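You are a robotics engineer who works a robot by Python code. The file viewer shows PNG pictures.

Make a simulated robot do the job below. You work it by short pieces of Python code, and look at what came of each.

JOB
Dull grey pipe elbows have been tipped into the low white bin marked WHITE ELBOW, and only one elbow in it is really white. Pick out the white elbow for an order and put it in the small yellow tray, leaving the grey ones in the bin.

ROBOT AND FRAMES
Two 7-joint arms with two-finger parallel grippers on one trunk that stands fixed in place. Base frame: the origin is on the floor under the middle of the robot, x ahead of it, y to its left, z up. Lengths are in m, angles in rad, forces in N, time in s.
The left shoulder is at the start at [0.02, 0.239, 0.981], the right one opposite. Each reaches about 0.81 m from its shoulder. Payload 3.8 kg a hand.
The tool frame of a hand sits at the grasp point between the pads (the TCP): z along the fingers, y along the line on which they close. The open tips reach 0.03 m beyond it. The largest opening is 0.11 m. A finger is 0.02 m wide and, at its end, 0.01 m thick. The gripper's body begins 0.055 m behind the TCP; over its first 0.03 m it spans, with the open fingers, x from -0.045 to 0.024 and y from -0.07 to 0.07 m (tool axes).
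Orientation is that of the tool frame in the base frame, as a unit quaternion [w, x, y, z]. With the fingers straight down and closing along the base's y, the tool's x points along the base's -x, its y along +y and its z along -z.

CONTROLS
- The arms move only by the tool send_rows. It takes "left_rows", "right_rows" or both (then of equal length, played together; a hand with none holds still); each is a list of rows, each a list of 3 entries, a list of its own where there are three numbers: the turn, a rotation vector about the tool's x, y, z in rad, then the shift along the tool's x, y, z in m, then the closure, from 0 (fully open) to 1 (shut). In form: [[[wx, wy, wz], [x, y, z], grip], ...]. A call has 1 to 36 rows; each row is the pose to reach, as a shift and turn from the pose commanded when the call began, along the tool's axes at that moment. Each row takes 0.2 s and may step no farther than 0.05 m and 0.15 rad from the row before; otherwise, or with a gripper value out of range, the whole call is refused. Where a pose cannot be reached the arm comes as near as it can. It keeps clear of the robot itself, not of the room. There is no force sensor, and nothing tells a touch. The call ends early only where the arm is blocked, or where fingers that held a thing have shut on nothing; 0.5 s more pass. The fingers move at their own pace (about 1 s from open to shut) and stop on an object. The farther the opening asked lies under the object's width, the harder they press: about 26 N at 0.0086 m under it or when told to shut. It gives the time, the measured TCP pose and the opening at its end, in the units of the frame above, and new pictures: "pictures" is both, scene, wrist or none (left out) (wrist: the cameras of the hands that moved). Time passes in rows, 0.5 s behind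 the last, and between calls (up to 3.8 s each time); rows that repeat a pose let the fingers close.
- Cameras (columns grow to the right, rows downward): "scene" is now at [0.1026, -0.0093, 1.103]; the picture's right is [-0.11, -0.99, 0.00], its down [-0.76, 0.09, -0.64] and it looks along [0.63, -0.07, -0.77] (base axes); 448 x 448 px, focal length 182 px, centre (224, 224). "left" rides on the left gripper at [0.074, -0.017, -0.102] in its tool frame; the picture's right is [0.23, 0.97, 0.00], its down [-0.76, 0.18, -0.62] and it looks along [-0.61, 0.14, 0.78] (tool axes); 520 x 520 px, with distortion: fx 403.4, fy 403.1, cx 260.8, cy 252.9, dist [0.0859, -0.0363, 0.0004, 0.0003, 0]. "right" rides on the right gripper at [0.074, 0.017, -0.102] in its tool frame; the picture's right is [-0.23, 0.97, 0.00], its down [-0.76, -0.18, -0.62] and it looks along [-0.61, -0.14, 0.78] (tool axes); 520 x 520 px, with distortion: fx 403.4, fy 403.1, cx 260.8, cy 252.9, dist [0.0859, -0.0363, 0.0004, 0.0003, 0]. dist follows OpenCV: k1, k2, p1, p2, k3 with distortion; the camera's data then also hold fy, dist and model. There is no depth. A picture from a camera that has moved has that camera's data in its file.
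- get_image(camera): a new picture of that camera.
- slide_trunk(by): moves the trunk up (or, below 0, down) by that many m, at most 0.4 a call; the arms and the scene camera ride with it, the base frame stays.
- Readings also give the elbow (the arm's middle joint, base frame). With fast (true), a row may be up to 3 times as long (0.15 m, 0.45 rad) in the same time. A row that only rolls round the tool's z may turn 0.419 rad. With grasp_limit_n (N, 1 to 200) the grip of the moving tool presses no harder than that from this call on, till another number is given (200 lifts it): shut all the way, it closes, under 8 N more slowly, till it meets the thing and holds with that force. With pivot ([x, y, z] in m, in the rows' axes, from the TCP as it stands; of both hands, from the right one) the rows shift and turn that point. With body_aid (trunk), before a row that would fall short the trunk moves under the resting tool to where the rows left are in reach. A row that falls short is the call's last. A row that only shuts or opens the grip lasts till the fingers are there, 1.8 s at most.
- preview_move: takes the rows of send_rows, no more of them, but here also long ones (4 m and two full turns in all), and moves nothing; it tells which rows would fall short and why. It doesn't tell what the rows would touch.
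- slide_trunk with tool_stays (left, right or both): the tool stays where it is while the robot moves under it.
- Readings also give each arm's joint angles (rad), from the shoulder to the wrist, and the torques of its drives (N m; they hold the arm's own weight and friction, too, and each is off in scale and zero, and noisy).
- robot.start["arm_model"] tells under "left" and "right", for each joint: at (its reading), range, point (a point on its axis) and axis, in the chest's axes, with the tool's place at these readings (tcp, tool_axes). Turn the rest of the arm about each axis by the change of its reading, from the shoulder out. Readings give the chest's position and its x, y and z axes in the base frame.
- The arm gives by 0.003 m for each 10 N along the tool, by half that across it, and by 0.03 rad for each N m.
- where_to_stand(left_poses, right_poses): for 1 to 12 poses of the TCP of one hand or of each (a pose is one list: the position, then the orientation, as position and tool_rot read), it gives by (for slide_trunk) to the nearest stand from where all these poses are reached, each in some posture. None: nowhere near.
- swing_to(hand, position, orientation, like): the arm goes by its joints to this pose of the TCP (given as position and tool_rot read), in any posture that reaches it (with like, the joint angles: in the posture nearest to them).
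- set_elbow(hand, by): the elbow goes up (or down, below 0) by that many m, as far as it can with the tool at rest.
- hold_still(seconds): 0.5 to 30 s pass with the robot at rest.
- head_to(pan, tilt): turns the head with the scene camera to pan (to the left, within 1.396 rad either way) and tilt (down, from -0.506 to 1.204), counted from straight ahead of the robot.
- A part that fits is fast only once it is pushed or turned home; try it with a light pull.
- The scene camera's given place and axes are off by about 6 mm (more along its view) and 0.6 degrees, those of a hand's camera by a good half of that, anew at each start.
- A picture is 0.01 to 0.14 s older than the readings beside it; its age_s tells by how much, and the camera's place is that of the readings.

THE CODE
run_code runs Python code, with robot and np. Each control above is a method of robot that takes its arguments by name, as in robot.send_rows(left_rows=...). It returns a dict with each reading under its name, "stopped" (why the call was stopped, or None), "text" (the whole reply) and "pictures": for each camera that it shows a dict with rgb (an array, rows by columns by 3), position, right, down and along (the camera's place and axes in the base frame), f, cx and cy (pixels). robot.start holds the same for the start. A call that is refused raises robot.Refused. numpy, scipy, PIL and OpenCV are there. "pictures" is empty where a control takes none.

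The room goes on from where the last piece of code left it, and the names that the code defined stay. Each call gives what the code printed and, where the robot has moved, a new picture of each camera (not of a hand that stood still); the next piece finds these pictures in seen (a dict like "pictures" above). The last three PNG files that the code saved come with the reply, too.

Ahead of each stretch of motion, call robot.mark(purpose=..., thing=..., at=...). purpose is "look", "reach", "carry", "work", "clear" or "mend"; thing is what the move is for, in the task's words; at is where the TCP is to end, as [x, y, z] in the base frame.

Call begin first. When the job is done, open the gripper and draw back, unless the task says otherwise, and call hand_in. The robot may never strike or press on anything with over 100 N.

Request:
begin()

```text
The code runs in /workdir/runs/start0.
time_s: 0.0
left_position: [0.3908, 0.1558, 0.8151]
left_tool_rot: [0.0, 0.0, 1.0, 0.0]
left_finger_gap: 0.1098
left_joint angles: [1.154, 0.618, -0.981, 2.016, 1.389, -2.011, 1.257]
left_joint torques: [15.16, 0.83, 7.7, 1.19, -0.11, 0.02, -0.17]
left_elbow: [0.2817, 0.4029, 0.8838]
right_position: [0.3637, -0.2124, 0.8347]
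right_tool_rot: [0.0, 0.0, 1.0, 0.0]
right_finger_gap: 0.1101
right_joint angles: [1.15, 0.812, -0.913, 2.149, 1.504, -2.011, 1.227]
right_joint torques: [9.89, 2.79, 4.31, 0.97, 0.11, -0.01, 0.08]
right_elbow: [0.2457, -0.4564, 0.8995]
trunk travel left (down, up): [-0.078, 0.492]
chest position: [-0.0002, -0.0004, 0.9809]
chest axes: [[1.0, 0.0, 0.0], [0.0, 1.0, 0.0], [0.0, 0.0, 1.0]]
head pan, tilt: [-0.113, 0.878]
at 0 s; pictures: scene, right, left
```

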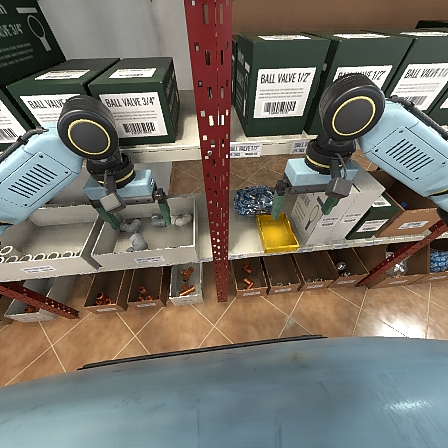

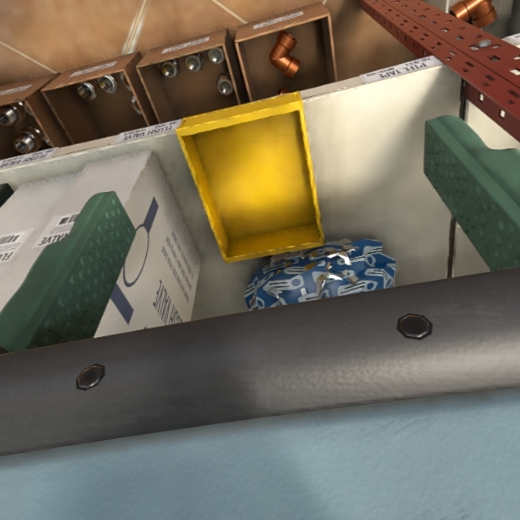

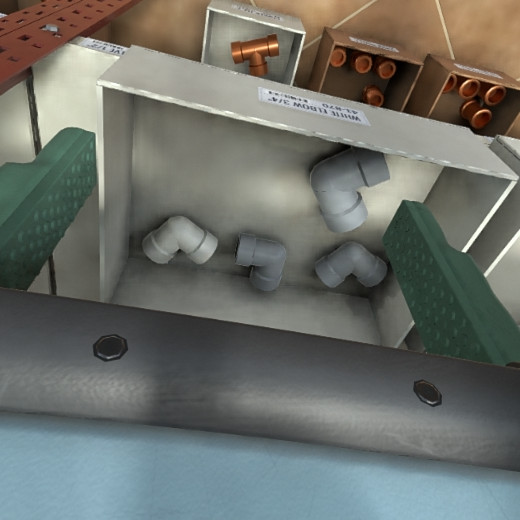

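```python
from PIL import Image
import cv2
S=robot.start
print(S.keys())
for k,v in S['pictures'].items():
    print(k,{a:b for a,b in v.items() if a!='rgb'})
print(S['arm_model'])
P0=S['pictures']
def save(rgb,name,box=None,s=3):
    im=Image.fromarray(rgb)
    if box: im=im.crop(box)
    im=im.resize((int(im.width*s),int(im.height*s)),Image.LANCZOS); im.save(name)
save(P0['scene']['rgb'],'a.png',(60,120,340,320),5)
save(P0['left']['rgb'],'b.png',None,2.5)
save(P0['right']['rgb'],'c.png',None,2.5)
```

```text
dict_keys(['stopped', 'text', 'time_s', 'left_position', 'left_tool_rot', 'left_finger_gap', 'left_joint angles', 'left_joint torques', 'left_elbow', 'right_position', 'right_tool_rot', 'right_finger_gap', 'right_joint angles', 'right_joint torques', 'right_elbow', 'trunk travel left (down, up)', 'chest position', 'chest axes', 'head pan, tilt', 'pictures', 'arm_model'])
scene {'position': array([ 0.1026, -0.0093,  1.103 ]), 'right': array([-0.113 , -0.9936,  0.    ]), 'down': array([-0.7646,  0.087 , -0.6386]), 'along': array([ 0.6345, -0.0722, -0.7696]), 'f': 182.2, 'cx': 224.0, 'cy': 224.0, 'age_s': 0.078}
right {'position': array([ 0.2927, -0.1962,  0.9365]), 'right': array([ 2.271e-01,  9.739e-01, -2.000e-04]), 'down': array([ 0.7613, -0.1775,  0.6236]), 'along': array([ 0.6073, -0.1418, -0.7818]), 'f': 403.4, 'cx': 260.8, 'cy': 252.9, 'fy': 403.1, 'dist': array([ 0.0859, -0.0363,  0.0004,  0.0003,  0.    ]), 'model': 'radial', 'age_s': 0.1}
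left {'position': array([0.3167, 0.1388, 0.9181]), 'right': array([-0.2278,  0.9737, -0.0013]), 'down': array([0.7612, 0.179 , 0.6233]), 'along': array([ 0.6071,  0.141 , -0.7819]), 'f': 403.4, 'cx': 260.8, 'cy': 252.9, 'fy': 403.1, 'dist': array([ 0.0859, -0.0363,  0.0004,  0.0003,  0.    ]), 'model': 'radial', 'age_s': 0.085}
{'left': {'at': [1.15349, 0.6175, -0.9807, 2.01533, 1.38911, -2.0101, 1.25594], 'range': [[-1.15192, 2.96706], [-0.40143, 2.56563], [-2.56563, 2.56563], [0.03491, 2.51327], [-2.86234, 2.86234], [-2.00713, 2.00713], [-3.00197, 3.00197]], 'point': [[0.02, 0.1698, 0.0], [0.02, 0.2388, 0.0], [0.0921, 0.2948, -0.032], [0.28, 0.4054, -0.0973], [0.335, 0.3303, -0.0616], [0.3917, 0.1562, 0.0244], [0.3917, 0.1562, -0.0306]], 'axis': [[0.0, -1.0, 0.0], [0.4054, 0.0, 0.9141], [-0.7453, -0.579, 0.3305], [-0.0423, -0.4536, -0.8902], [-0.2802, 0.8606, -0.4252], [-0.9509, -0.3096, 0.0], [0.0, 0.0, 1.0]], 'slides': [False, False, False, False, False, False, False], 'tcp': [0.3917, 0.1562, -0.1656], 'tool_axes': [[-1.0, 0.0, 0.0], [0.0, 1.0, 0.0], [0.0, 0.0, -1.0]]}, 'right': {'at': [1.14965, 0.81158, -0.91263, 2.14833, 1.50465, -2.0101, 1.22644], 'range': [[-1.15192, 2.96706], [-0.40143, 2.56563], [-2.56563, 2.56563], [0.03491, 2.51327], [-2.86234, 2.86234], [-2.00713, 2.00713], [-3.00197, 3.00197]], 'point': [[0.02, -0.1698, 0.0], [0.02, -0.2388, 0.0], [0.0808, -0.309, -0.0272], [0.2454, -0.4566, -0.0811], [0.3026, -0.3846, -0.0424], [0.3643, -0.2121, 0.0435], [0.3644, -0.2122, -0.0115]], 'axis': [[0.0, -1.0, 0.0], [-0.4088, 0.0, -0.9126], [0.6282, -0.7254, -0.2814], [-0.0816, -0.4211, 0.9034], [0.3052, 0.8523, 0.4248], [0.9413, -0.3376, 0.0009], [0.0006, -0.0007, -1.0]], 'slides': [False, False, False, False, False, False, False], 'tcp': [0.3644, -0.2123, -0.1465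], 'tool_axes': [[-1.0, -0.0001, -0.0006], [-0.0001, 1.0, -0.0007], [0.0006, -0.0007, -1.0]]}}
at 0 s; pictures: a.png, b.png, c.png
```

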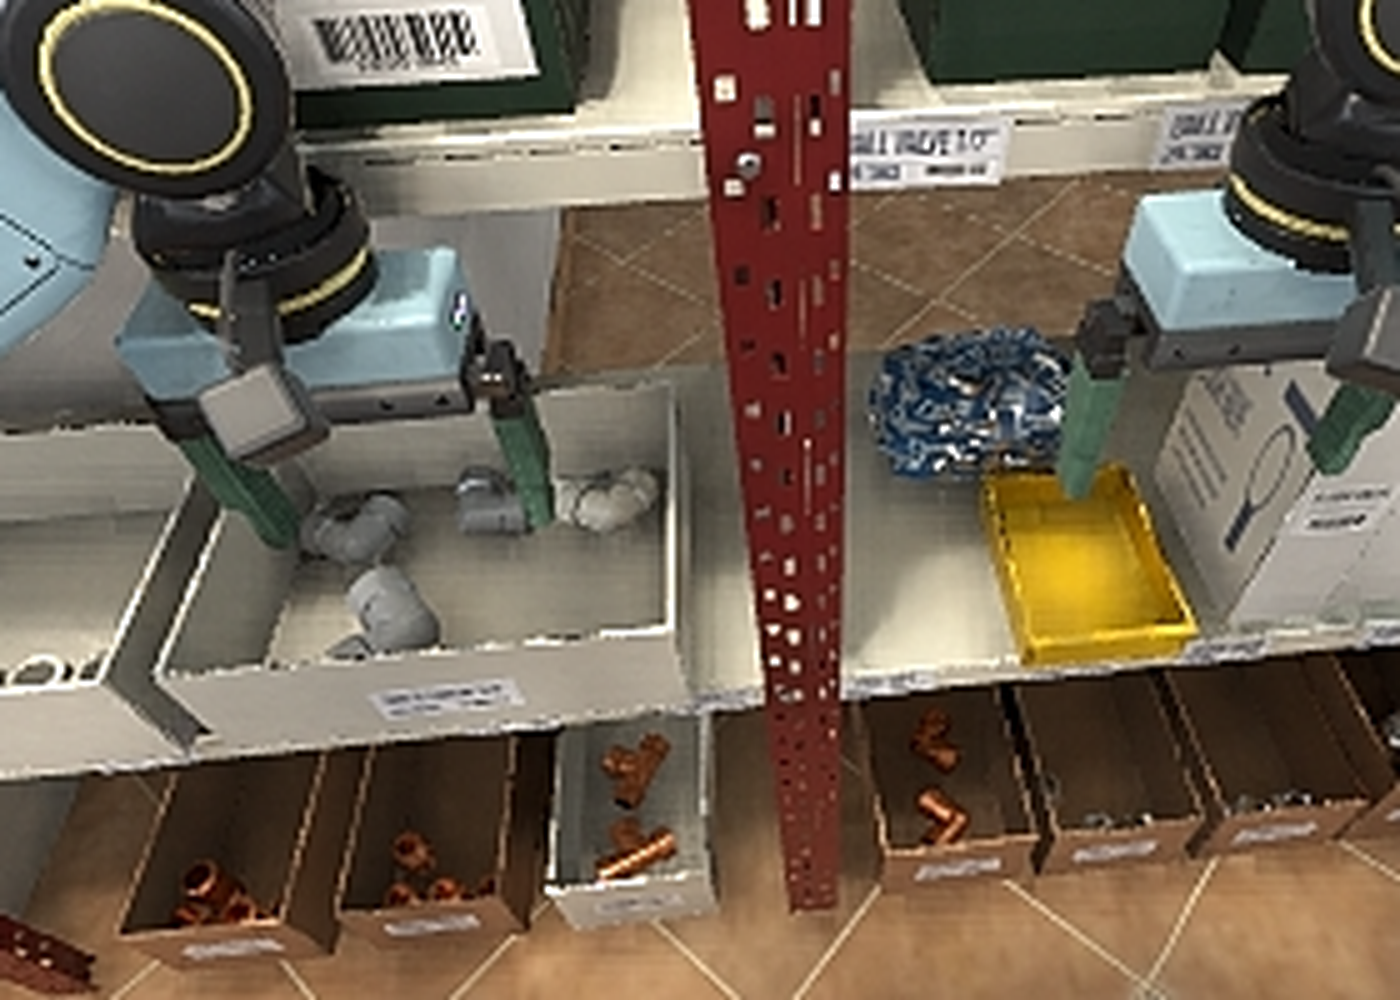

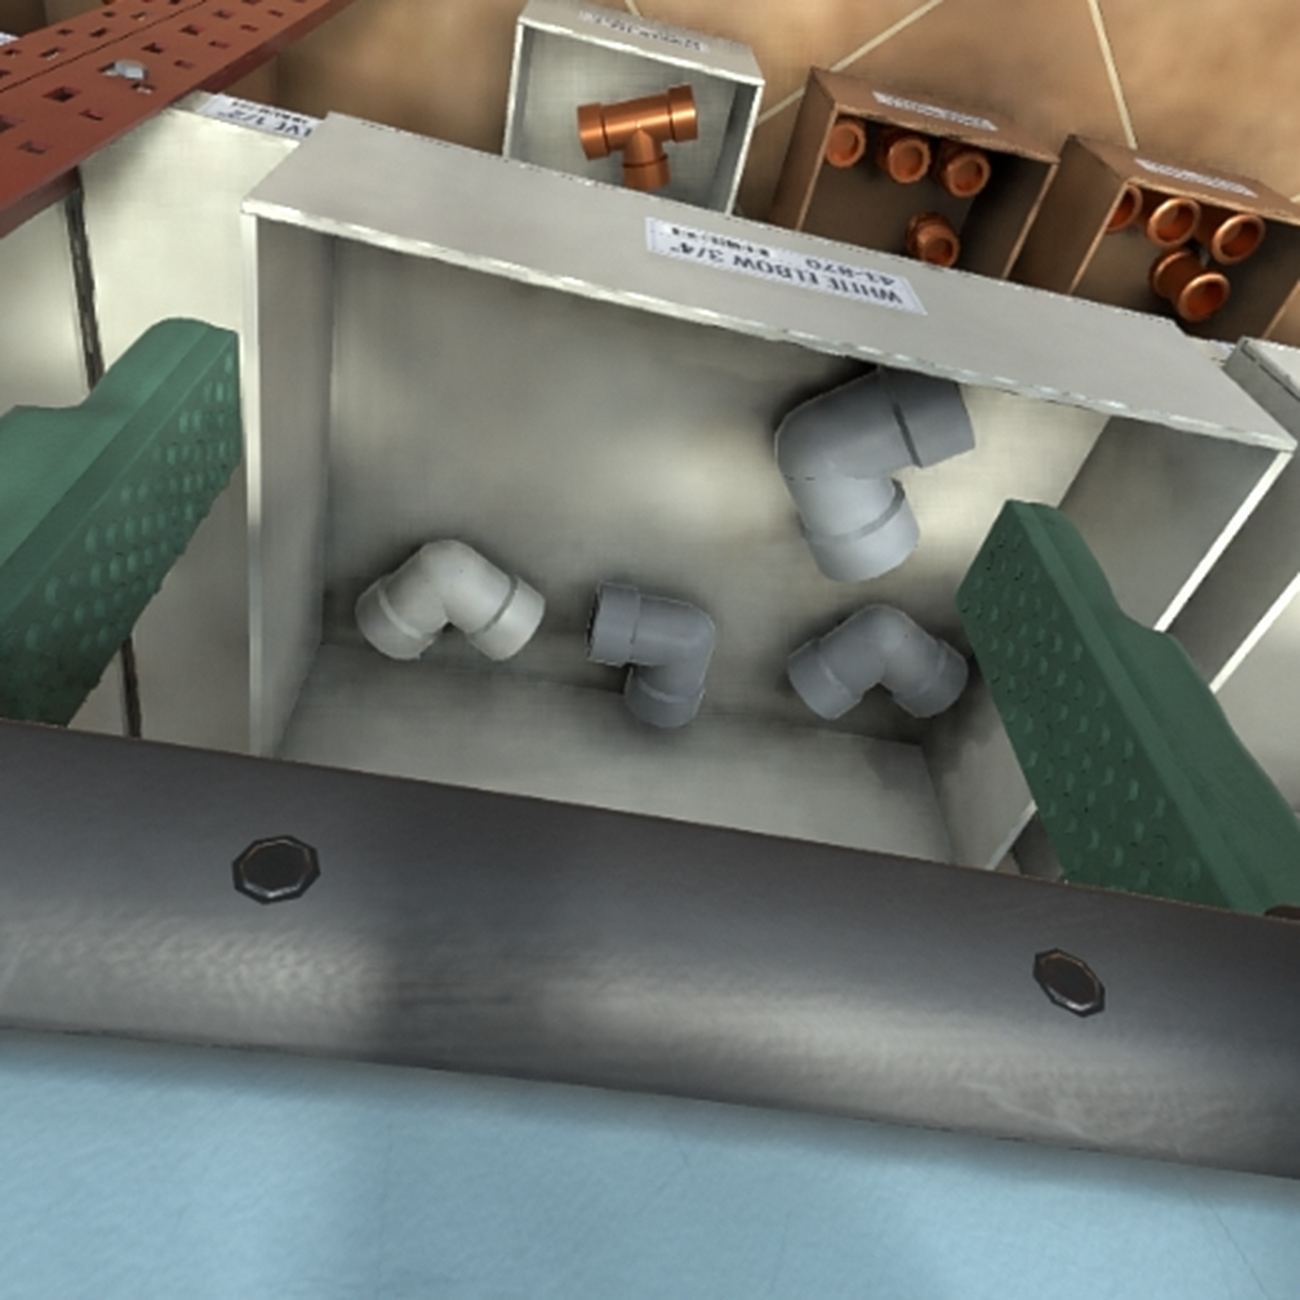

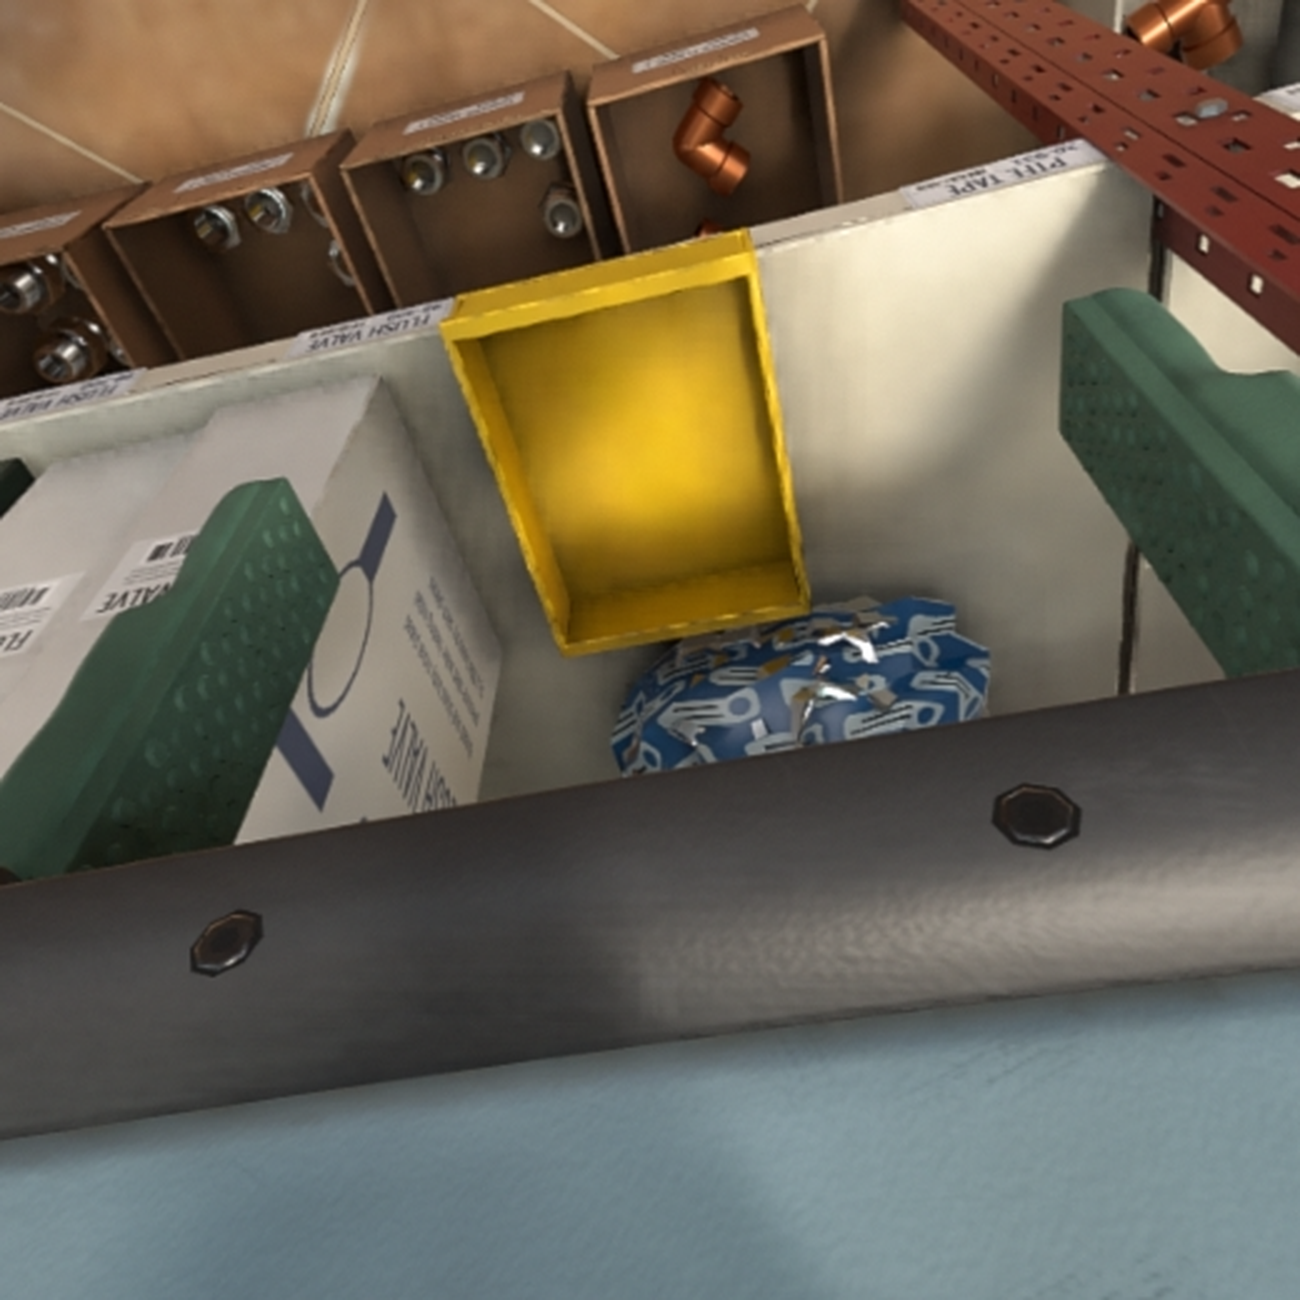

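```python
def ray(c,u,v):
    if 'dist' in c:
        K=np.array([[c['f'],0,c['cx']],[0,c['fy'],c['cy']],[0,0,1.]])
        x,y=cv2.undistortPoints(np.array([[[u,v]]],float),K,np.array(c['dist'],float))[0,0]
    else:
        x,y=(u-c['cx'])/c['f'],(v-c['cy'])/c['f']
    d=np.array(c['along'])+x*np.array(c['right'])+y*np.array(c['down'])
    return np.array(c['position']),d/np.linalg.norm(d)
def proj(c,p):
    d=np.array(p,float)-c['position']
    q=np.array([d@c['right'],d@c['down'],d@c['along']])
    if 'dist' in c:
        K=np.array([[c['f'],0,c['cx']],[0,c['fy'],c['cy']],[0,0,1.]])
        return cv2.projectPoints(q.reshape(1,1,3),np.zeros(3),np.zeros(3),K,np.array(c['dist'],float))[0][0,0]
    return np.array([c['cx']+c['f']*q[0]/q[2],c['cy']+c['f']*q[1]/q[2]])
def tri(*rs):
    A=np.zeros((3,3));b=np.zeros(3)
    for o,d in rs:
        M=np.eye(3)-np.outer(d,d);A+=M;b+=M@o
    p=np.linalg.solve(A,b)
    return p,[round(float(np.linalg.norm(np.cross(p-o,d))),4) for o,d in rs]
def onz(c,u,v,z):
    o,d=ray(c,u,v);return o+d*(z-o[2])/d[2]
def onx(c,u,v,x):
    o,d=ray(c,u,v);return o+d*(x-o[0])/d[0]
np.set_printoptions(precision=4,suppress=True)
sc=lambda x,y:ray(P0['scene'],60+x/5-.5,120+y/5-.5)
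L=lambda x,y:ray(P0['left'],x/2.5-.5,y/2.5-.5)
R=lambda x,y:ray(P0['right'],x/2.5-.5,y/2.5-.5)
print('bin front right top',tri(sc(674,628),L(245,205)))
print('bin front left top',tri(sc(160,674),L(1293,447)))
print('bin front right bottom',tri(sc(690,697),L(330,114)))
print('white elbow',tri(sc(608,505),L(450,580)))
print('grey',tri(sc(355,535),L(880,645)))
print('tray front left top',tri(sc(1020,638),R(752,255)))
print('tray front right top',tri(sc(1197,630),R(441,325)))
print('tray back left top',tri(sc(983,477),R(808,610)))
print('tray back right top',tri(sc(1122,465),R(563,655)))
print('bolt',tri(sc(748,163),L(125,70),R(1210,107)))
save(P0['scene']['rgb'],'a.png',None,3)
save(P0['left']['rgb'],'b.png',(100,180,300,330),6)
```

```text
bin front right top (array([0.4256, 0.0478, 0.6204]), [0.0001, 0.0001])
bin front left top (array([0.4164, 0.349 , 0.6419]), [0.0067, 0.0067])
bin front right bottom (array([0.4217, 0.0486, 0.5354]), [0.0022, 0.0022])
white elbow (array([0.5988, 0.1089, 0.5451]), [0.0013, 0.0013])
grey (array([0.5974, 0.3137, 0.5358]), [0.0038, 0.0038])
tray front left top (array([ 0.424 , -0.1869,  0.5634]), [0.0043, 0.0043])
tray front right top (array([ 0.4172, -0.3064,  0.5692]), [0.0001, 0.0001])
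tray back left top (array([ 0.5781, -0.1914,  0.5689]), [0.0022, 0.0022])
tray back right top (array([ 0.5865, -0.3107,  0.5592]), [0.002, 0.002])
bolt (array([ 0.3793, -0.0203,  0.8201]), [0.1153, 0.1136, 0.1212])
at 0 s; pictures: a.png, b.png
```

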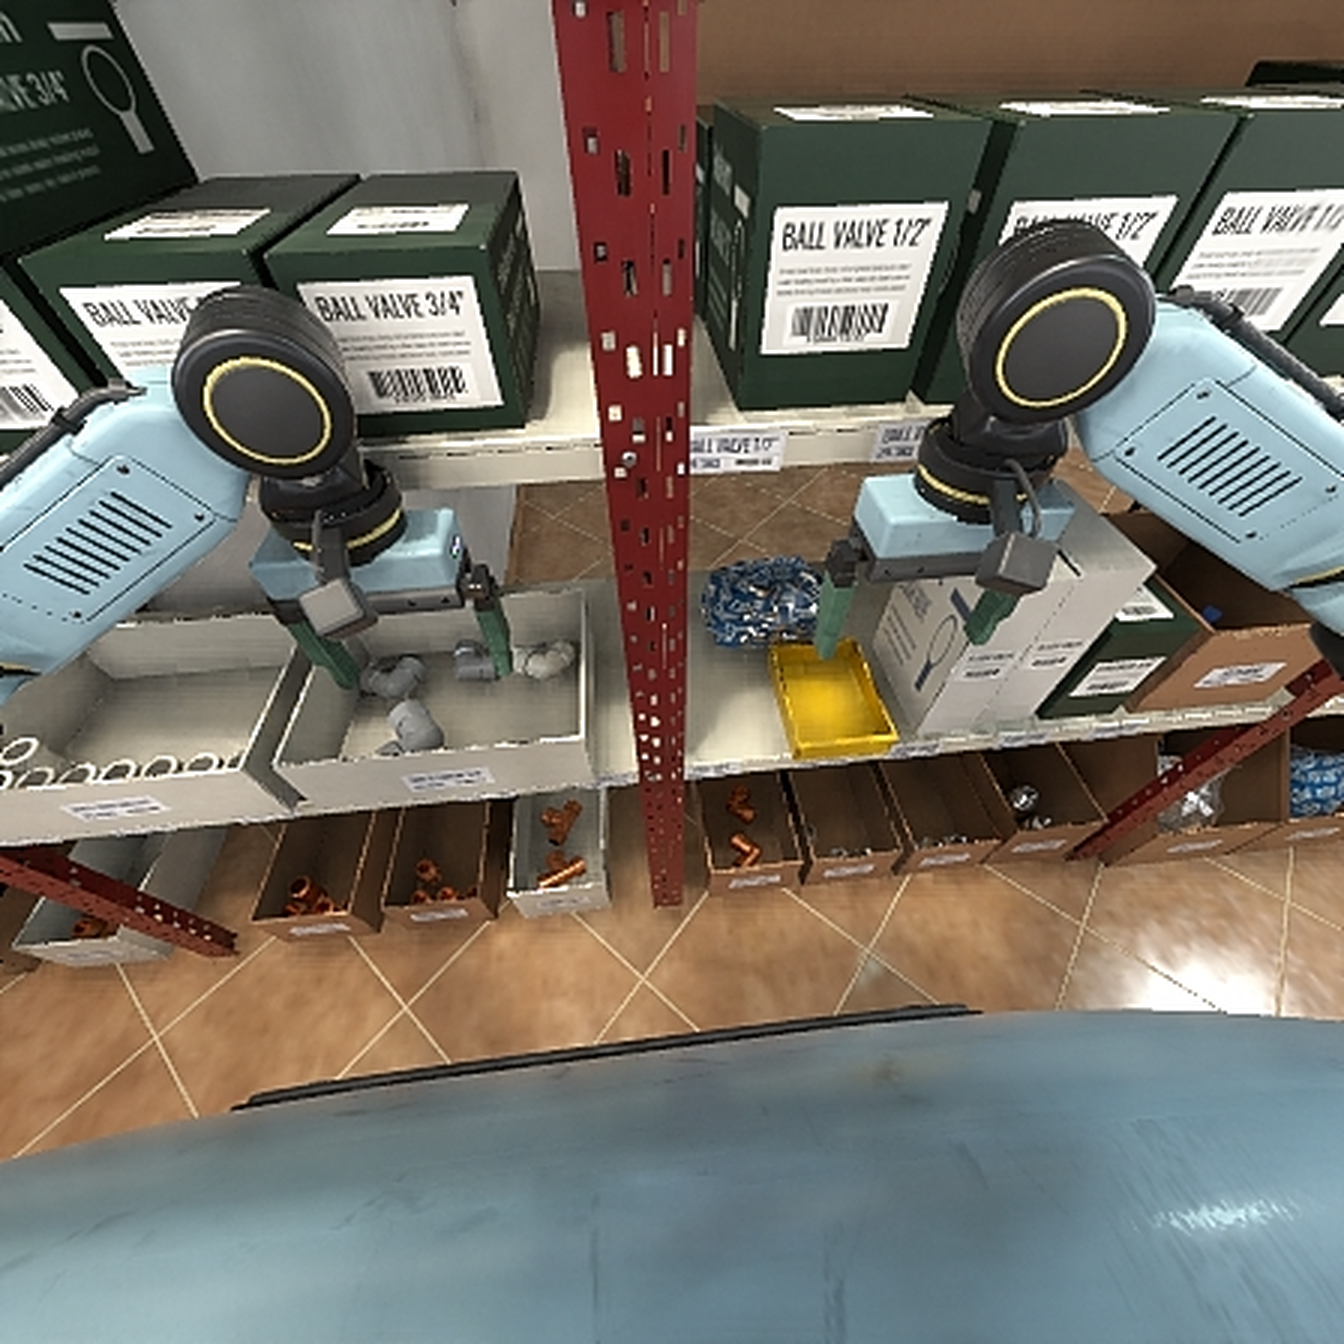

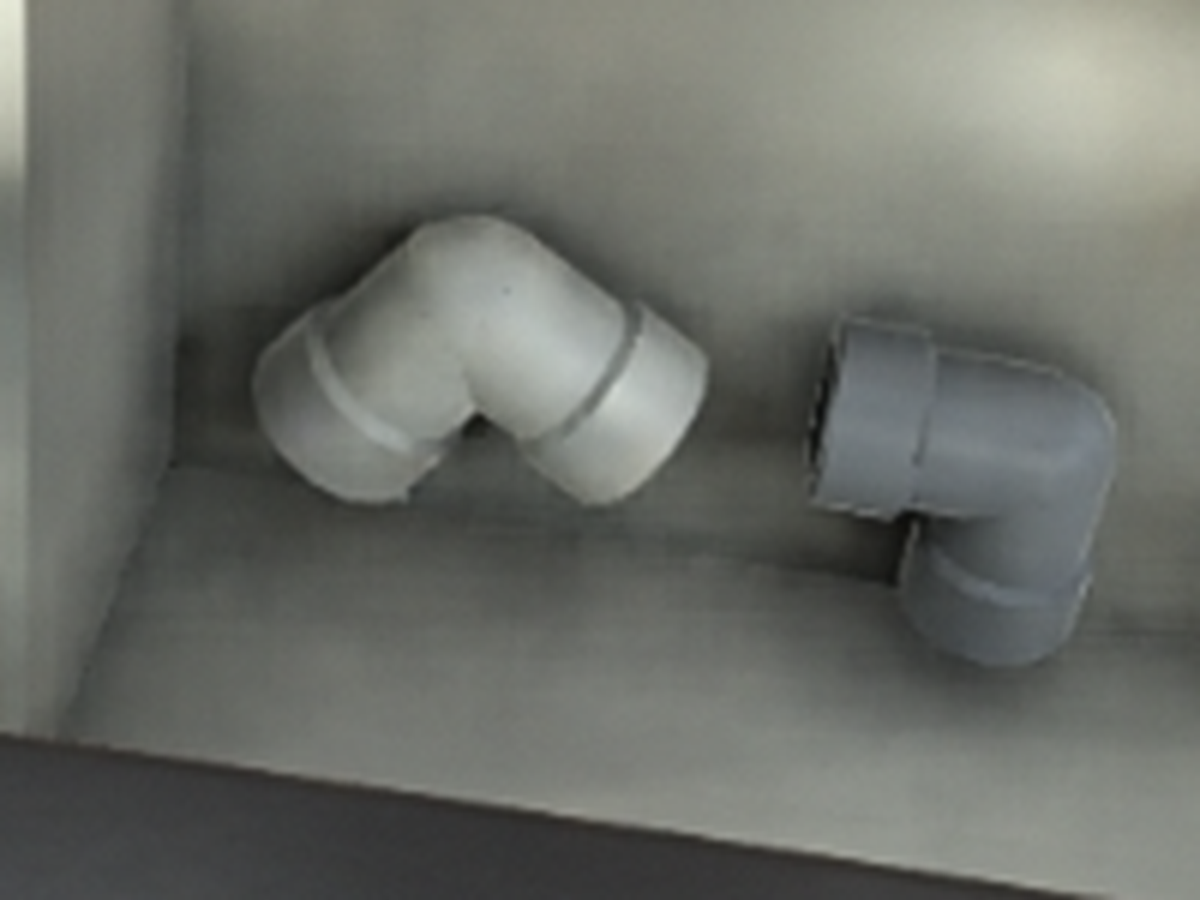

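```python
s3=lambda x,y:ray(P0['scene'],x/3-.5,y/3-.5)
def Z(r,z): o,d=r; return o+d*(z-o[2])/d[2]
def X(r,x): o,d=r; return o+d*(x-o[0])/d[0]
print('bolt LR',tri(L(125,70),R(1210,107)))
print('post foot',Z(s3(654,906),0),Z(s3(682,905),0))
for x in (0.37,0.39,0.41):
    print(x,'post edges',X(s3(553,0),x),X(s3(697,0),x),X(s3(605,470),x),X(s3(690,470),x),X(s3(640,780),x),X(s3(686,780),x))
    print('  bolt',X(s3(630,458),x))
print('other feet',Z(s3(236,955),0),Z(s3(1068,860),0))
for x in (0.41,0.45,0.5,0.55):
    print(x,'upper shelf top/bottom',X(s3(560,440),x),X(s3(560,483),x),X(s3(830,420),x),X(s3(830,464),x))
print('shelf front edge',Z(R(757,250),.53),Z(R(1110,165),.53),Z(R(0,425),.53),Z(L(170,108),.53))
print('seam',Z(R(1158,200),.53),Z(R(1125,690),.53),Z(L(72,170),.53),Z(L(135,735),.53))
for z in (.52,.53,.54):
  print(z,'bin floor corners',Z(L(322,642),z),Z(L(920,742),z),Z(L(334,240),z),Z(L(1105,420),z))
  print('  seam',Z(R(1125,690),z),Z(L(135,735),z))
print('bin top',Z(L(245,205),.622),Z(L(1293,447),.622),Z(L(255,755),.622),Z(sc(672,383),.622),Z(sc(674,628),.622),Z(sc(160,674),.622))
print('shelf back', Z(s3(600,580),.53))
for nm,r in [('L post inner',L(0,235)),('L',L(185,95)),('L',L(355,0)),('L outer',L(0,45)),('L outer',L(110,0)),('R',R(900,15)),('R',R(1300,350)),('R',R(1165,245)),('R',R(1065,0)),('R',R(1300,115))]:
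    print(nm,X(r,.37),X(r,.39),X(r,.41),X(r,.43))
```

```text
bolt LR (array([ 0.4248, -0.0197,  0.5222]), [0.002, 0.002])
post foot [ 0.4345 -0.009   0.    ] [ 0.4302 -0.0632  0.    ]
0.37 post edges [ 0.37   -0.0027  1.1059] [ 0.37   -0.0471  1.1059] [ 0.37   -0.0036  0.9506] [ 0.37   -0.0486  0.9477] [ 0.37   -0.0062  0.6175] [ 0.37   -0.0525  0.608 ]
  bolt [ 0.37   -0.0171  0.9565]
0.39 post edges [ 0.39   -0.0022  1.1061] [ 0.39   -0.0499  1.1062] [ 0.39   -0.0032  0.9392] [ 0.39   -0.0515  0.9361] [ 0.39   -0.006   0.5812] [ 0.39   -0.0557  0.571 ]
  bolt [ 0.39   -0.0176  0.9455]
0.41 post edges [ 0.41   -0.0017  1.1063] [ 0.41   -0.0527  1.1064] [ 0.41   -0.0027  0.9278] [ 0.41   -0.0545  0.9245] [ 0.41   -0.0058  0.5449] [ 0.41   -0.0589  0.5339]
  bolt [ 0.41   -0.0182  0.9345]
other feet [0.4351 0.7617 0.    ] [ 0.4288 -0.8578  0.    ]
0.41 upper shelf top/bottom [0.41   0.021  0.9479] [0.41   0.0252 0.9211] [ 0.41   -0.1369  0.9509] [ 0.41   -0.1432  0.9228]
0.45 upper shelf top/bottom [0.45   0.0249 0.9277] [0.45   0.0297 0.8974] [ 0.45   -0.1535  0.9311] [ 0.45   -0.1607  0.8993]
0.5 upper shelf top/bottom [0.5    0.0298 0.9025] [0.5    0.0353 0.8678] [ 0.5    -0.1742  0.9064] [ 0.5    -0.1824  0.87  ]
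0.55 upper shelf top/bottom [0.55   0.0348 0.8773] [0.55   0.0409 0.8383] [ 0.55   -0.195   0.8816] [ 0.55   -0.2042  0.8407]
shelf front edge [ 0.4303 -0.1866  0.53  ] [ 0.4314 -0.0559  0.53  ] [ 0.4323 -0.5183  0.53  ] [ 0.4328 -0.0034  0.53  ]
seam [ 0.4484 -0.0379  0.53  ] [ 0.7025 -0.0351  0.53  ] [ 0.4616 -0.0378  0.53  ] [ 0.7464 -0.0402  0.53  ]
0.52 bin floor corners [0.6693 0.0492 0.52  ] [0.6664 0.3702 0.52  ] [0.4673 0.0489 0.52  ] [0.4688 0.371  0.52  ]
  seam [ 0.7126 -0.0311  0.52  ] [ 0.7575 -0.0448  0.52  ]
0.53 bin floor corners [0.6605 0.0515 0.53  ] [0.6576 0.3643 0.53  ] [0.4635 0.0512 0.53  ] [0.465  0.3651 0.53  ]
  seam [ 0.7025 -0.0351  0.53  ] [ 0.7464 -0.0402  0.53  ]
0.54 bin floor corners [0.6516 0.0537 0.54  ] [0.6488 0.3585 0.54  ] [0.4597 0.0534 0.54  ] [0.4611 0.3593 0.54  ]
  seam [ 0.6924 -0.0391  0.54  ] [ 0.7354 -0.0356  0.54  ]
bin top [0.4251 0.0482 0.622 ] [0.4258 0.3733 0.622 ] [0.6459 0.0478 0.622 ] [0.6541 0.047  0.622 ] [0.4244 0.0476 0.622 ] [0.4264 0.3558 0.622 ]
shelf back [0.7798 0.0311 0.53  ]
L post inner [0.37   0.0764 0.7997] [0.39   0.053  0.7552] [0.41   0.0296 0.7108] [0.43   0.0062 0.6663]
L [0.37   0.0729 0.7314] [0.39   0.0481 0.6614] [0.41   0.0234 0.5913] [ 0.43   -0.0014  0.5212]
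L [0.37   0.0754 0.6206] [0.39   0.0516 0.509 ] [0.41   0.0278 0.3974] [0.43   0.004  0.2858]
L outer [0.37   0.0452 0.7308] [0.39   0.0101 0.6606] [ 0.41   -0.025   0.5903] [ 0.43   -0.0602  0.52  ]
L outer [0.37   0.0436 0.6847] [0.39   0.0079 0.5971] [ 0.41   -0.0278  0.5095] [ 0.43   -0.0635  0.422 ]
R [ 0.37   -0.1232  0.5057] [ 0.39   -0.1043  0.3942] [ 0.41   -0.0854  0.2828] [ 0.43   -0.0665  0.1713]
R [ 0.37   -0.1231  0.8004] [ 0.39   -0.1041  0.7652] [ 0.41   -0.0852  0.73  ] [ 0.43   -0.0663  0.6948]
R [ 0.37   -0.1239  0.7554] [ 0.39   -0.1052  0.7086] [ 0.41   -0.0865  0.6617] [ 0.43   -0.0678  0.6149]
R [ 0.37   -0.0807  0.5534] [ 0.39   -0.0508  0.4543] [ 0.41   -0.0209  0.3552] [0.43   0.009  0.2561]
R [ 0.37   -0.0821  0.7089] [ 0.39   -0.0526  0.65  ] [ 0.41   -0.023   0.5911] [0.43   0.0065 0.5322]
at 0 s; pictures: none, as the robot has not moved
```

```python
from scipy.spatial.transform import Rotation as Rot, Slerp
from scipy.optimize import least_squares, minimize
AM=S['arm_model']
def fk(h,q,cz=0.9809):
    m=AM[h];Rm=np.eye(3);t=np.zeros(3);pts=[]
    for i in range(7):
        p=np.array(m['point'][i]);a=np.array(m['axis'][i]);a=a/np.linalg.norm(a)
        pts.append(Rm@p+t)
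        Ri=Rot.from_rotvec(a*(q[i]-m['at'][i])).as_matrix()
        t=Rm@(p-Ri@p)+t;Rm=Rm@Ri
    o=np.array([0,0,cz])
    return Rm@np.array(m['tcp'])+t+o, Rm@np.array(m['tool_axes']).T, np.array(pts)+o
R0=np.diag([-1.,1,-1])
def ori(az,tilt,roll=0):
    return Rot.from_euler('z',az,degrees=True).as_matrix()@Rot.from_euler('y',-tilt,degrees=True).as_matrix()@R0@Rot.from_euler('z',roll,degrees=True).as_matrix()
def quat(Rm):
    x,y,z,w=Rot.from_matrix(Rm).as_quat();return [w,x,y,z]
def segpost(a,b):
    ts=np.linspace(0,1,30)[:,None];P=a+(b-a)*ts
    dx=np.maximum(0.42-P[:,0],np.maximum(P[:,0]-0.46,0));dy=np.maximum(-0.066-P[:,1],np.maximum(P[:,1]-0.0,0))
    return np.hypot(dx,dy).min()
def ik(h,p,Rm,q0,cz):
    rg=np.array(AM[h]['range'])
    def f(q):
        a,b,_=fk(h,q,cz);return np.r_[a-p,0.3*Rot.from_matrix(b@Rm.T).as_rotvec(),0.0005*(q-q0)]
    r=least_squares(f,np.clip(q0,rg[:,0]+.03,rg[:,1]-.03),bounds=(rg[:,0]+.02,rg[:,1]-.02))
    return r.x,np.linalg.norm(r.fun[:6])
q0=np.array(S['left_joint angles'])
for cz in (0.981,0.905):
  for az in (-20,-35,-50,-65):
    for tilt in (25,35,45,55):
        q,e=ik('left',np.array([0.475,-0.245,0.572]),ori(az,tilt),q0,cz)
        _,_,pts=fk('left',q,cz)
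        print(cz,az,tilt,'err %.4f'%e,'post %.3f'%segpost(pts[3],pts[5]),'hand %.3f'%segpost(pts[5],np.array([0.475,-0.245,0.572])),q.round(2),pts[3].round(3))
L6=lambda x,y:ray(P0['left'],100+x/6-.5,180+y/6-.5)
zc=0.556
for nm,xy in [('apex',(475,290)),('endR',(325,440)),('endL',(655,440)),('eL1',(708,365)),('eL2',(595,503)),('eR1',(255,375)),('eR2',(405,497)),('crotch',(478,412)),('grey end',(825,410))]:
    print(nm,Z(L6(*xy),zc))
```

```text
0.981 -20 25 err 0.0427 post 0.079 hand 0.113 [ 1.   -0.38 -1.57  0.8   0.66 -1.04  1.01] [0.263 0.091 0.826]
0.981 -20 35 err 0.0301 post 0.095 hand 0.124 [ 0.94 -0.38 -1.57  0.82  0.41 -0.99  1.13] [0.253 0.091 0.812]
0.981 -20 45 err 0.0211 post 0.111 hand 0.134 [ 0.87 -0.38 -1.57  0.83  0.14 -0.94  1.27] [0.241 0.091 0.796]
0.981 -20 55 err 0.0162 post 0.127 hand 0.139 [ 0.8  -0.38 -1.57  0.81 -0.16 -0.89  1.42] [0.227 0.091 0.78 ]
0.981 -35 25 err 0.0323 post 0.068 hand 0.103 [ 1.02 -0.38 -1.57  0.75  0.77 -0.95  0.7 ] [0.265 0.091 0.829]
0.981 -35 35 err 0.0151 post 0.080 hand 0.109 [ 0.96 -0.38 -1.57  0.76  0.56 -0.84  0.82] [0.256 0.091 0.816]
0.981 -35 45 err 0.0018 post 0.093 hand 0.115 [ 0.9  -0.38 -1.57  0.76  0.29 -0.73  0.98] [0.245 0.091 0.801]
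0.981 -35 55 err 0.0000 post 0.100 hand 0.115 [ 0.89 -0.35 -1.69  0.8   0.01 -0.66  1.31] [0.245 0.102 0.793]
0.981 -50 25 err 0.0265 post 0.055 hand 0.092 [ 1.03 -0.38 -1.57  0.7   0.94 -0.87  0.34] [0.267 0.091 0.833]
0.981 -50 35 err 0.0067 post 0.060 hand 0.091 [ 0.99 -0.38 -1.57  0.69  0.81 -0.71  0.4 ] [0.26  0.091 0.822]
0.981 -50 45 err 0.0000 post 0.063 hand 0.082 [ 0.94 -0.32 -1.59  0.77  0.59 -0.56  0.58] [0.259 0.108 0.806]
0.981 -50 55 err 0.0000 post 0.067 hand 0.075 [ 0.85 -0.26 -1.54  0.84  0.24 -0.43  0.79] [0.249 0.126 0.782]
0.981 -65 25 err 0.0261 post 0.041 hand 0.082 [ 1.05 -0.38 -1.57  0.65  1.13 -0.84 -0.05] [0.27  0.091 0.837]
0.981 -65 35 err 0.0065 post 0.039 hand 0.075 [ 1.01 -0.38 -1.57  0.61  1.16 -0.66 -0.11] [0.265 0.091 0.829]
0.981 -65 45 err 0.0000 post 0.034 hand 0.057 [ 0.92 -0.32 -1.45  0.68  1.04 -0.52 -0.16] [0.258 0.11  0.804]
0.981 -65 55 err 0.0000 post 0.030 hand 0.039 [ 0.9  -0.25 -1.54  0.74  1.1  -0.29 -0.15] [0.26  0.13  0.793]
0.905 -20 25 err 0.0293 post 0.071 hand 0.123 [ 1.16 -0.38 -1.57  0.9   0.8  -1.17  1.04] [0.285 0.091 0.791]
0.905 -20 35 err 0.0161 post 0.088 hand 0.134 [ 1.1  -0.38 -1.57  0.94  0.56 -1.13  1.15] [0.277 0.091 0.775]
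0.905 -20 45 err 0.0060 post 0.104 hand 0.144 [ 1.03 -0.38 -1.57  0.97  0.3  -1.1   1.25] [0.267 0.091 0.756]
0.905 -20 55 err 0.0000 post 0.117 hand 0.149 [ 1.02 -0.38 -1.69  0.98  0.11 -1.07  1.45] [0.264 0.091 0.752]
0.905 -35 25 err 0.0178 post 0.062 hand 0.115 [ 1.17 -0.38 -1.57  0.85  0.9  -1.08  0.74] [0.286 0.091 0.794]
0.905 -35 35 err 0.0000 post 0.075 hand 0.121 [ 1.1  -0.38 -1.54  0.89  0.66 -1.    0.83] [0.278 0.092 0.775]
0.905 -35 45 err 0.0000 post 0.082 hand 0.116 [ 1.06 -0.3  -1.59  1.03  0.43 -0.93  1.02] [0.28  0.114 0.758]
0.905 -35 55 err 0.0000 post 0.092 hand 0.115 [ 1.01 -0.26 -1.62  1.1   0.15 -0.86  1.21] [0.276 0.128 0.741]
0.905 -50 25 err 0.0108 post 0.049 hand 0.106 [ 1.19 -0.38 -1.57  0.8   1.05 -1.    0.39] [0.287 0.091 0.797]
0.905 -50 35 err 0.0000 post 0.053 hand 0.097 [ 1.09 -0.32 -1.49  0.91  0.81 -0.91  0.47] [0.284 0.109 0.77 ]
0.905 -50 45 err 0.0000 post 0.056 hand 0.082 [ 1.05 -0.24 -1.52  1.05  0.61 -0.78  0.63] [0.286 0.135 0.753]
0.905 -50 55 err 0.0000 post 0.062 hand 0.075 [ 0.97 -0.18 -1.52  1.13  0.34 -0.65  0.8 ] [0.279 0.153 0.73 ]
0.905 -65 25 err 0.0095 post 0.035 hand 0.097 [ 1.2  -0.38 -1.57  0.73  1.23 -0.96  0.01] [0.289 0.091 0.801]
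0.905 -65 35 err 0.0000 post 0.031 hand 0.080 [ 1.07 -0.31 -1.4   0.85  1.   -0.88  0.01] [0.284 0.112 0.767]
0.905 -65 45 err 0.0000 post 0.027 hand 0.057 [ 1.03 -0.21 -1.44  0.99  0.93 -0.7   0.09] [0.287 0.142 0.749]
0.905 -65 55 err 0.0000 post 0.026 hand 0.039 [ 1.   -0.15 -1.49  1.06  0.84 -0.48  0.19] [0.286 0.163 0.737]
apex [0.5843 0.1089 0.556 ]
endR [0.6257 0.085  0.556 ]
endL [0.6114 0.1459 0.556 ]
eL1 [0.5914 0.1528 0.556 ]
eL2 [0.6297 0.1369 0.556 ]
eR1 [0.613  0.0714 0.556 ]
eR2 [0.6365 0.1009 0.556 ]
crotch [0.6123 0.1124 0.556 ]
grey end [0.5969 0.1761 0.556 ]
at 0 s; pictures: none, as the robot has not moved
```

```python
def elbow_sdf(P,par):
    ax,ay,az,yaw,Ln,rb,rs,s0=par
    A=np.array([ax,ay,az]);D=np.linalg.norm(P-A,axis=-1)-rb
    for a in (yaw,yaw+np.pi/2):
        u=np.array([np.cos(a),np.sin(a),0]);s=(P-A)@u;r=np.linalg.norm(P-A-s[...,None]*u,axis=-1)
        for lo,hi,rr in ((0,s0,rb),(s0,Ln,rs)):
            a1=np.maximum(lo-s,s-hi);a2=r-rr
            D=np.minimum(D,np.minimum(np.maximum(a1,a2),0)+np.hypot(np.maximum(a1,0),np.maximum(a2,0)))
    return D
def sil_res(rays,par):
    out=[]
    for o,d in rays:
        t0=(np.array(par[:3])-o)@d
        out.append(elbow_sdf(o+d*(t0+np.linspace(-.07,.07,701))[:,None],par).min())
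    return np.array(out)
sil0=[L6(*p) for p in [(475,214),(420,228),(380,262),(345,294),(300,318),(268,348),(254,385),(268,435),(300,473),(345,498),(385,502),(425,478),(460,430),(500,428),(545,475),(595,504),(640,485),(680,440),(708,378),(680,335),(650,311),(600,286),(560,255),(520,228)]]
for zf in (0.532,0.538,0.544):
    mk=lambda x:[x[0],x[1],zf+x[5],x[2],x[3],x[4],x[5],x[3]-0.015]
    r=least_squares(lambda x:sil_res(sil0,mk(x)),[0.587,0.109,-0.55,0.045,0.017,0.02],x_scale=[1,1,20,1,1,1],diff_step=1e-4)
    print(zf,np.array(mk(r.x)),np.degrees(r.x[2]),np.abs(r.fun).max())
for p,az,t in [((0.48,-0.265,0.645),-33,48),((0.48,-0.265,0.645),-36,45),((0.48,-0.265,0.645),-40,45),((0.48,-0.265,0.645),-35,52)]:
    q,e=ik('left',np.array(p),ori(az,t),q0,0.981);_,_,pts=fk('left',q)
    print(p,az,t,round(e,4),segpost(pts[3],pts[5]),q)
    print(robot.where_to_stand(left_poses=[list(p)+quat(ori(az,t)),[0.611,0.095,0.574]+quat(ori(-31,33))])['text'])
```

```text
0.532 [ 0.5906  0.1085  0.5506 -0.5761  0.0417  0.0162  0.0186  0.0267] -33.00828612531873 0.0005098370270839661
0.538 [ 0.5864  0.1089  0.5561 -0.5732  0.0413  0.0159  0.0181  0.0263] -32.83931688100463 0.0006180943469932636
0.544 [ 0.5821  0.1093  0.5619 -0.5719  0.0407  0.0157  0.0179  0.0257] -32.76659952253236 0.0006360227158095401
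(0.48, -0.265, 0.645) -33 48 0.0019 0.09475214862165493 [ 1.022  -0.3814 -1.5713  0.9055  0.3236 -0.8799  1.0637]
by: None
(0.48, -0.265, 0.645) -36 45 0.0018 0.08687708517061923 [ 1.0496 -0.3814 -1.5712  0.8887  0.4456 -0.8631  0.9557]
by: None
(0.48, -0.265, 0.645) -40 45 0.0 0.08006936011119638 [ 1.0615 -0.3677 -1.5789  0.8896  0.5058 -0.8139  0.8741]
by: None
(0.48, -0.265, 0.645) -35 52 0.0 0.09388662687993085 [ 1.0312 -0.3566 -1.6286  0.9364  0.2618 -0.82    1.143 ]
by: None
at 0 s; pictures: scene
```

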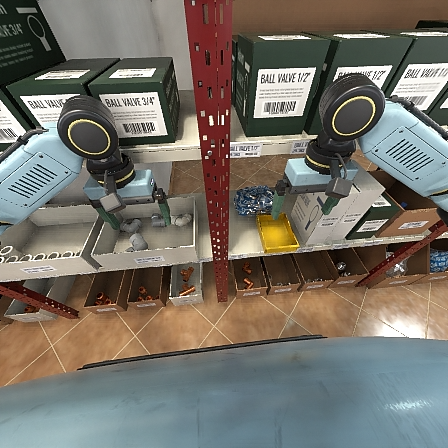

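```python
cmd={'left':(np.array(S['left_position']),R0.copy()),'right':(np.array(S['right_position']),R0.copy())}
def rows(h,poses):
    p0,Ra=cmd[h]
    return [[Rot.from_matrix(Ra.T@Rm).as_rotvec().tolist(),(Ra.T@(np.array(p)-p0)).tolist(),float(g)] for p,Rm,g in poses]
print(robot.where_to_stand(left_poses=[[0.611,0.095,0.574]+quat(ori(-31,33))])['text'])
for y in (-0.1,-0.15,-0.2,-0.23,-0.25):
    print(y,robot.where_to_stand(left_poses=[[0.48,y,0.575]+quat(ori(-38,50))])['text'])
lp=[((0.43,0.15,0.71),ori(-20,25),.5),((0.611,0.095,0.574),ori(-32,33),.5),((0.55,0.13,0.68),ori(-32,33),.5),((0.35,0.12,0.68),ori(-32,33),.5),((0.35,-0.15,0.68),ori(-40,35),.5),((0.48,-0.265,0.645),ori(-37,50),.5)]
rp=[((0.31,-0.44,0.85),R0,0)]*len(lp)
print(robot.preview_move(left_rows=rows('left',lp),right_rows=rows('right',rp))['text'])
```

```text
by: 0.0
-0.1 by: 0.0
-0.15 by: 0.0
-0.2 by: 0.0
-0.23 by: 0.0
-0.25 by: None
every row is in reach
at 0 s; pictures: scene
```

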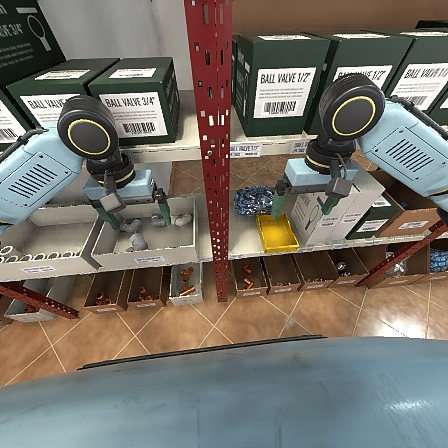

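```python
for z in (0.565,0.57):
    print('rim',z,[Z(R(*p),z)[:2] for p in [(752,255),(441,325),(808,610),(563,655)]])
print('floor',[Z(R(*p),0.538)[:2] for p in [(790,557),(570,597)]], 'outer bottom',[Z(R(*p),0.535)[:2] for p in [(749,230),(457,298)]])
print('box corner',Z(R(381,376),.535),Z(R(502,660),.535))
from scipy.interpolate import CubicSpline, PchipInterpolator
def path(keys,n,ease=True):
    # keys: x,y,z,az,tilt,roll,grip ; smooth path, eased in time
    K=np.array(keys,float);d=np.r_[0,np.cumsum(np.maximum(np.linalg.norm(np.diff(K[:,:3],axis=0),axis=1),1e-3))]
    f=PchipInterpolator(d/d[-1],K);u=np.arange(1,n+1)/n
    if ease: u=0.35*u+0.65*(3*u*u-2*u**3)
    return [(k[:3],ori(*k[3:6]),float(np.clip(k[6],0,1))) for k in f(u)]
def boxpts(lo,hi,n=7):
    g=np.stack(np.meshgrid(*[np.linspace(a,b,n) for a,b in zip(lo,hi)]),-1).reshape(-1,3);return g
def handpts(g):
    w=0.055*(1-g)
    return {'fing':np.r_[boxpts((-.01,w,-.055),(.01,w+.01,.03)),boxpts((-.01,-w-.01,-.055),(.01,-w,.03)),boxpts((-.01,w,-.055),(.01,w+.018,-.0)),boxpts((-.01,-w-.018,-.055),(.01,-w,-.0))],
      'body':boxpts((-.045,-.07,-.085),(.024,.07,-.055),15),'cam':boxpts((.05,-.04,-.135),(.10,.008,-.085))}
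def dbox(P,lo,hi):
    q=np.maximum(np.array(lo)-P,P-np.array(hi));return (np.linalg.norm(np.maximum(q,0),axis=-1)+np.minimum(q.max(-1),0)).min()
OBS={'upper':((.43,-.9,.908),(.8,.8,1.1)),'post':((.42,-.066,0),(.46,0,2)),'binF':((.424,.047,.53),(.429,.373,.623)),'binR':((.424,.047,.53),(.66,.052,.623)),'binB':((.652,.047,.53),(.66,.373,.623)),'shelf':((.425,-.9,.5),(.8,.8,.538))}
def check(poses,q,cz=0.981,h='left'):
    for p,Rm,g in poses:
        q,e=ik(h,p,Rm,q,cz);_,_,pts=fk(h,q,cz)
        parts={k:(v@Rm.T+p,0) for k,v in handpts(g).items()}
        parts['wrist']=(pts[5][None],.055);parts['fore']=(np.linspace(pts[3],pts[5],20),.055);parts['neck']=(np.linspace(p-.1*Rm[:,2],pts[5],8),.038)
        ds=sorted((round(dbox(P,*b)-r,3),k,o) for k,(P,r) in parts.items() for o,b in OBS.items())
        print(p.round(3),'e%.3f'%e,q.round(2),[(float(a),b,c) for a,b,c in ds[:3]])
    return q
apex=np.array([0.5864,0.1089,0.5561]);uR=np.array([np.cos(-.573),np.sin(-.573),0])
Rg=ori(-33,33);pg=apex+0.038*uR-0.022*Rg[:,2];pre=pg-0.085*Rg[:,2];print(pg,pre)
gO=1-0.05/0.11
lp=path([[*cmd['left'][0],0,0,0,0],[0.395,0.16,0.745,-10,13,0,.2],[0.46,0.16,0.685,-25,28,0,.45],[*pre,-33,33,0,gO]],12)
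check(lp+[(pg,Rg,gO)],q0)
rp=path([[*cmd['right'][0],0,0,0,0],[0.335,-0.31,0.845,15,2,0,0],[0.31,-0.42,0.85,35,5,0,0]],12)
check(rp[::3]+rp[-1:],np.array(S['right_joint angles']),h='right')
r=robot.preview_move(left_rows=rows('left',lp),right_rows=rows('right',rp));print(r)
```

```text
rim 0.565 [array([ 0.4198, -0.1895]), array([ 0.4187, -0.3075]), array([ 0.584 , -0.1909]), array([ 0.5843, -0.3087])]
rim 0.57 [array([ 0.418 , -0.1896]), array([ 0.417, -0.306]), array([ 0.58  , -0.1909]), array([ 0.5804, -0.3072])]
floor [array([ 0.5716, -0.1946]), array([ 0.5706, -0.3031])] outer bottom [array([ 0.4206, -0.1885]), array([ 0.42  , -0.3063])]
box corner [ 0.444  -0.3488  0.535 ] [ 0.6039 -0.3495  0.535 ]
[0.6083 0.0948 0.5746] [0.5695 0.12   0.6458]
[0.391 0.157 0.802] e0.000 [ 1.13  0.64 -1.    2.05  1.33 -1.97  1.23] [(-0.008, 'fore', 'upper'), (-0.008, 'wrist', 'upper'), (0.005, 'neck', 'upper')]
[0.392 0.158 0.782] e0.000 [ 1.09  0.67 -1.03  2.09  1.24 -1.91  1.17] [(0.002, 'fore', 'upper'), (0.002, 'wrist', 'upper'), (0.013, 'neck', 'upper')]
[0.393 0.16  0.76 ] e0.000 [ 1.04  0.71 -1.06  2.14  1.13 -1.82  1.11] [(0.014, 'fore', 'upper'), (0.014, 'wrist', 'upper'), (0.024, 'neck', 'upper')]
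[0.397 0.16  0.737] e0.000 [ 0.99  0.75 -1.1   2.17  1.01 -1.71  1.03] [(0.025, 'fore', 'upper'), (0.025, 'wrist', 'upper'), (0.037, 'neck', 'upper')]
[0.416 0.16  0.714] e0.000 [ 0.94  0.79 -1.14  2.15  0.9  -1.54  0.9 ] [(0.025, 'fore', 'upper'), (0.025, 'wrist', 'upper'), (0.041, 'neck', 'upper')]
[0.444 0.16  0.694] e0.000 [ 0.91  0.8  -1.16  2.07  0.82 -1.36  0.76] [(0.021, 'fore', 'upper'), (0.021, 'wrist', 'upper'), (0.038, 'neck', 'upper')]
[0.47  0.159 0.679] e0.000 [ 0.9   0.79 -1.17  1.96  0.81 -1.24  0.65] [(0.02, 'fore', 'upper'), (0.02, 'wrist', 'upper'), (0.037, 'neck', 'upper')]
[0.495 0.154 0.667] e0.000 [ 0.9   0.74 -1.18  1.85  0.82 -1.15  0.55] [(0.025, 'fore', 'upper'), (0.025, 'wrist', 'upper'), (0.042, 'neck', 'upper')]
[0.519 0.145 0.658] e0.000 [ 0.92  0.69 -1.19  1.74  0.84 -1.08  0.46] [(0.034, 'fore', 'upper'), (0.034, 'wrist', 'upper'), (0.051, 'fing', 'binR')]
[0.541 0.135 0.651] e0.000 [ 0.94  0.63 -1.19  1.63  0.86 -1.04  0.4 ] [(0.04, 'fore', 'upper'), (0.041, 'fing', 'binR'), (0.042, 'wrist', 'upper')]
[0.558 0.126 0.647] e0.000 [ 0.95  0.58 -1.2   1.54  0.88 -1.01  0.35] [(0.032, 'fing', 'binR'), (0.041, 'cam', 'binF'), (0.042, 'fore', 'upper')]
[0.569 0.12  0.646] e0.000 [ 0.97  0.54 -1.2   1.48  0.89 -1.    0.32] [(0.025, 'fing', 'binR'), (0.041, 'cam', 'binF'), (0.043, 'fing', 'binB')]
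[0.608 0.095 0.575] e0.000 [ 0.95  0.32 -1.23  1.05  0.92 -0.81  0.14] [(0.0, 'body', 'binR'), (0.0, 'fing', 'binR'), (0.004, 'fing', 'binB')]
[ 0.361 -0.221  0.836] e0.000 [ 1.16  0.85 -0.93  2.16  1.52 -1.99  1.19] [(0.015, 'fore', 'upper'), (0.015, 'wrist', 'upper'), (0.023, 'body', 'upper')]
[ 0.346 -0.271  0.842] e0.000 [ 1.12  1.04 -0.86  2.23  1.57 -1.95  0.95] [(0.031, 'body', 'upper'), (0.033, 'fore', 'upper'), (0.033, 'wrist', 'upper')]
[ 0.328 -0.338  0.847] e0.000 [ 1.06  1.31 -0.8   2.25  1.62 -1.82  0.55] [(0.039, 'body', 'upper'), (0.055, 'fore', 'upper'), (0.055, 'wrist', 'upper')]
[ 0.315 -0.397  0.849] e0.000 [ 1.03  1.56 -0.82  2.21  1.68 -1.67  0.12] [(0.045, 'body', 'upper'), (0.073, 'fing', 'upper'), (0.073, 'fore', 'upper')]
[ 0.31 -0.42  0.85] e0.000 [ 1.02  1.63 -0.84  2.18  1.71 -1.61 -0.05] [(0.047, 'body', 'upper'), (0.074, 'fing', 'upper'), (0.079, 'fore', 'upper')]
{'stopped': None, 'text': 'every row is in reach', 'every row is in reach': '', 'pictures': {}}
at 0 s; pictures: scene
```

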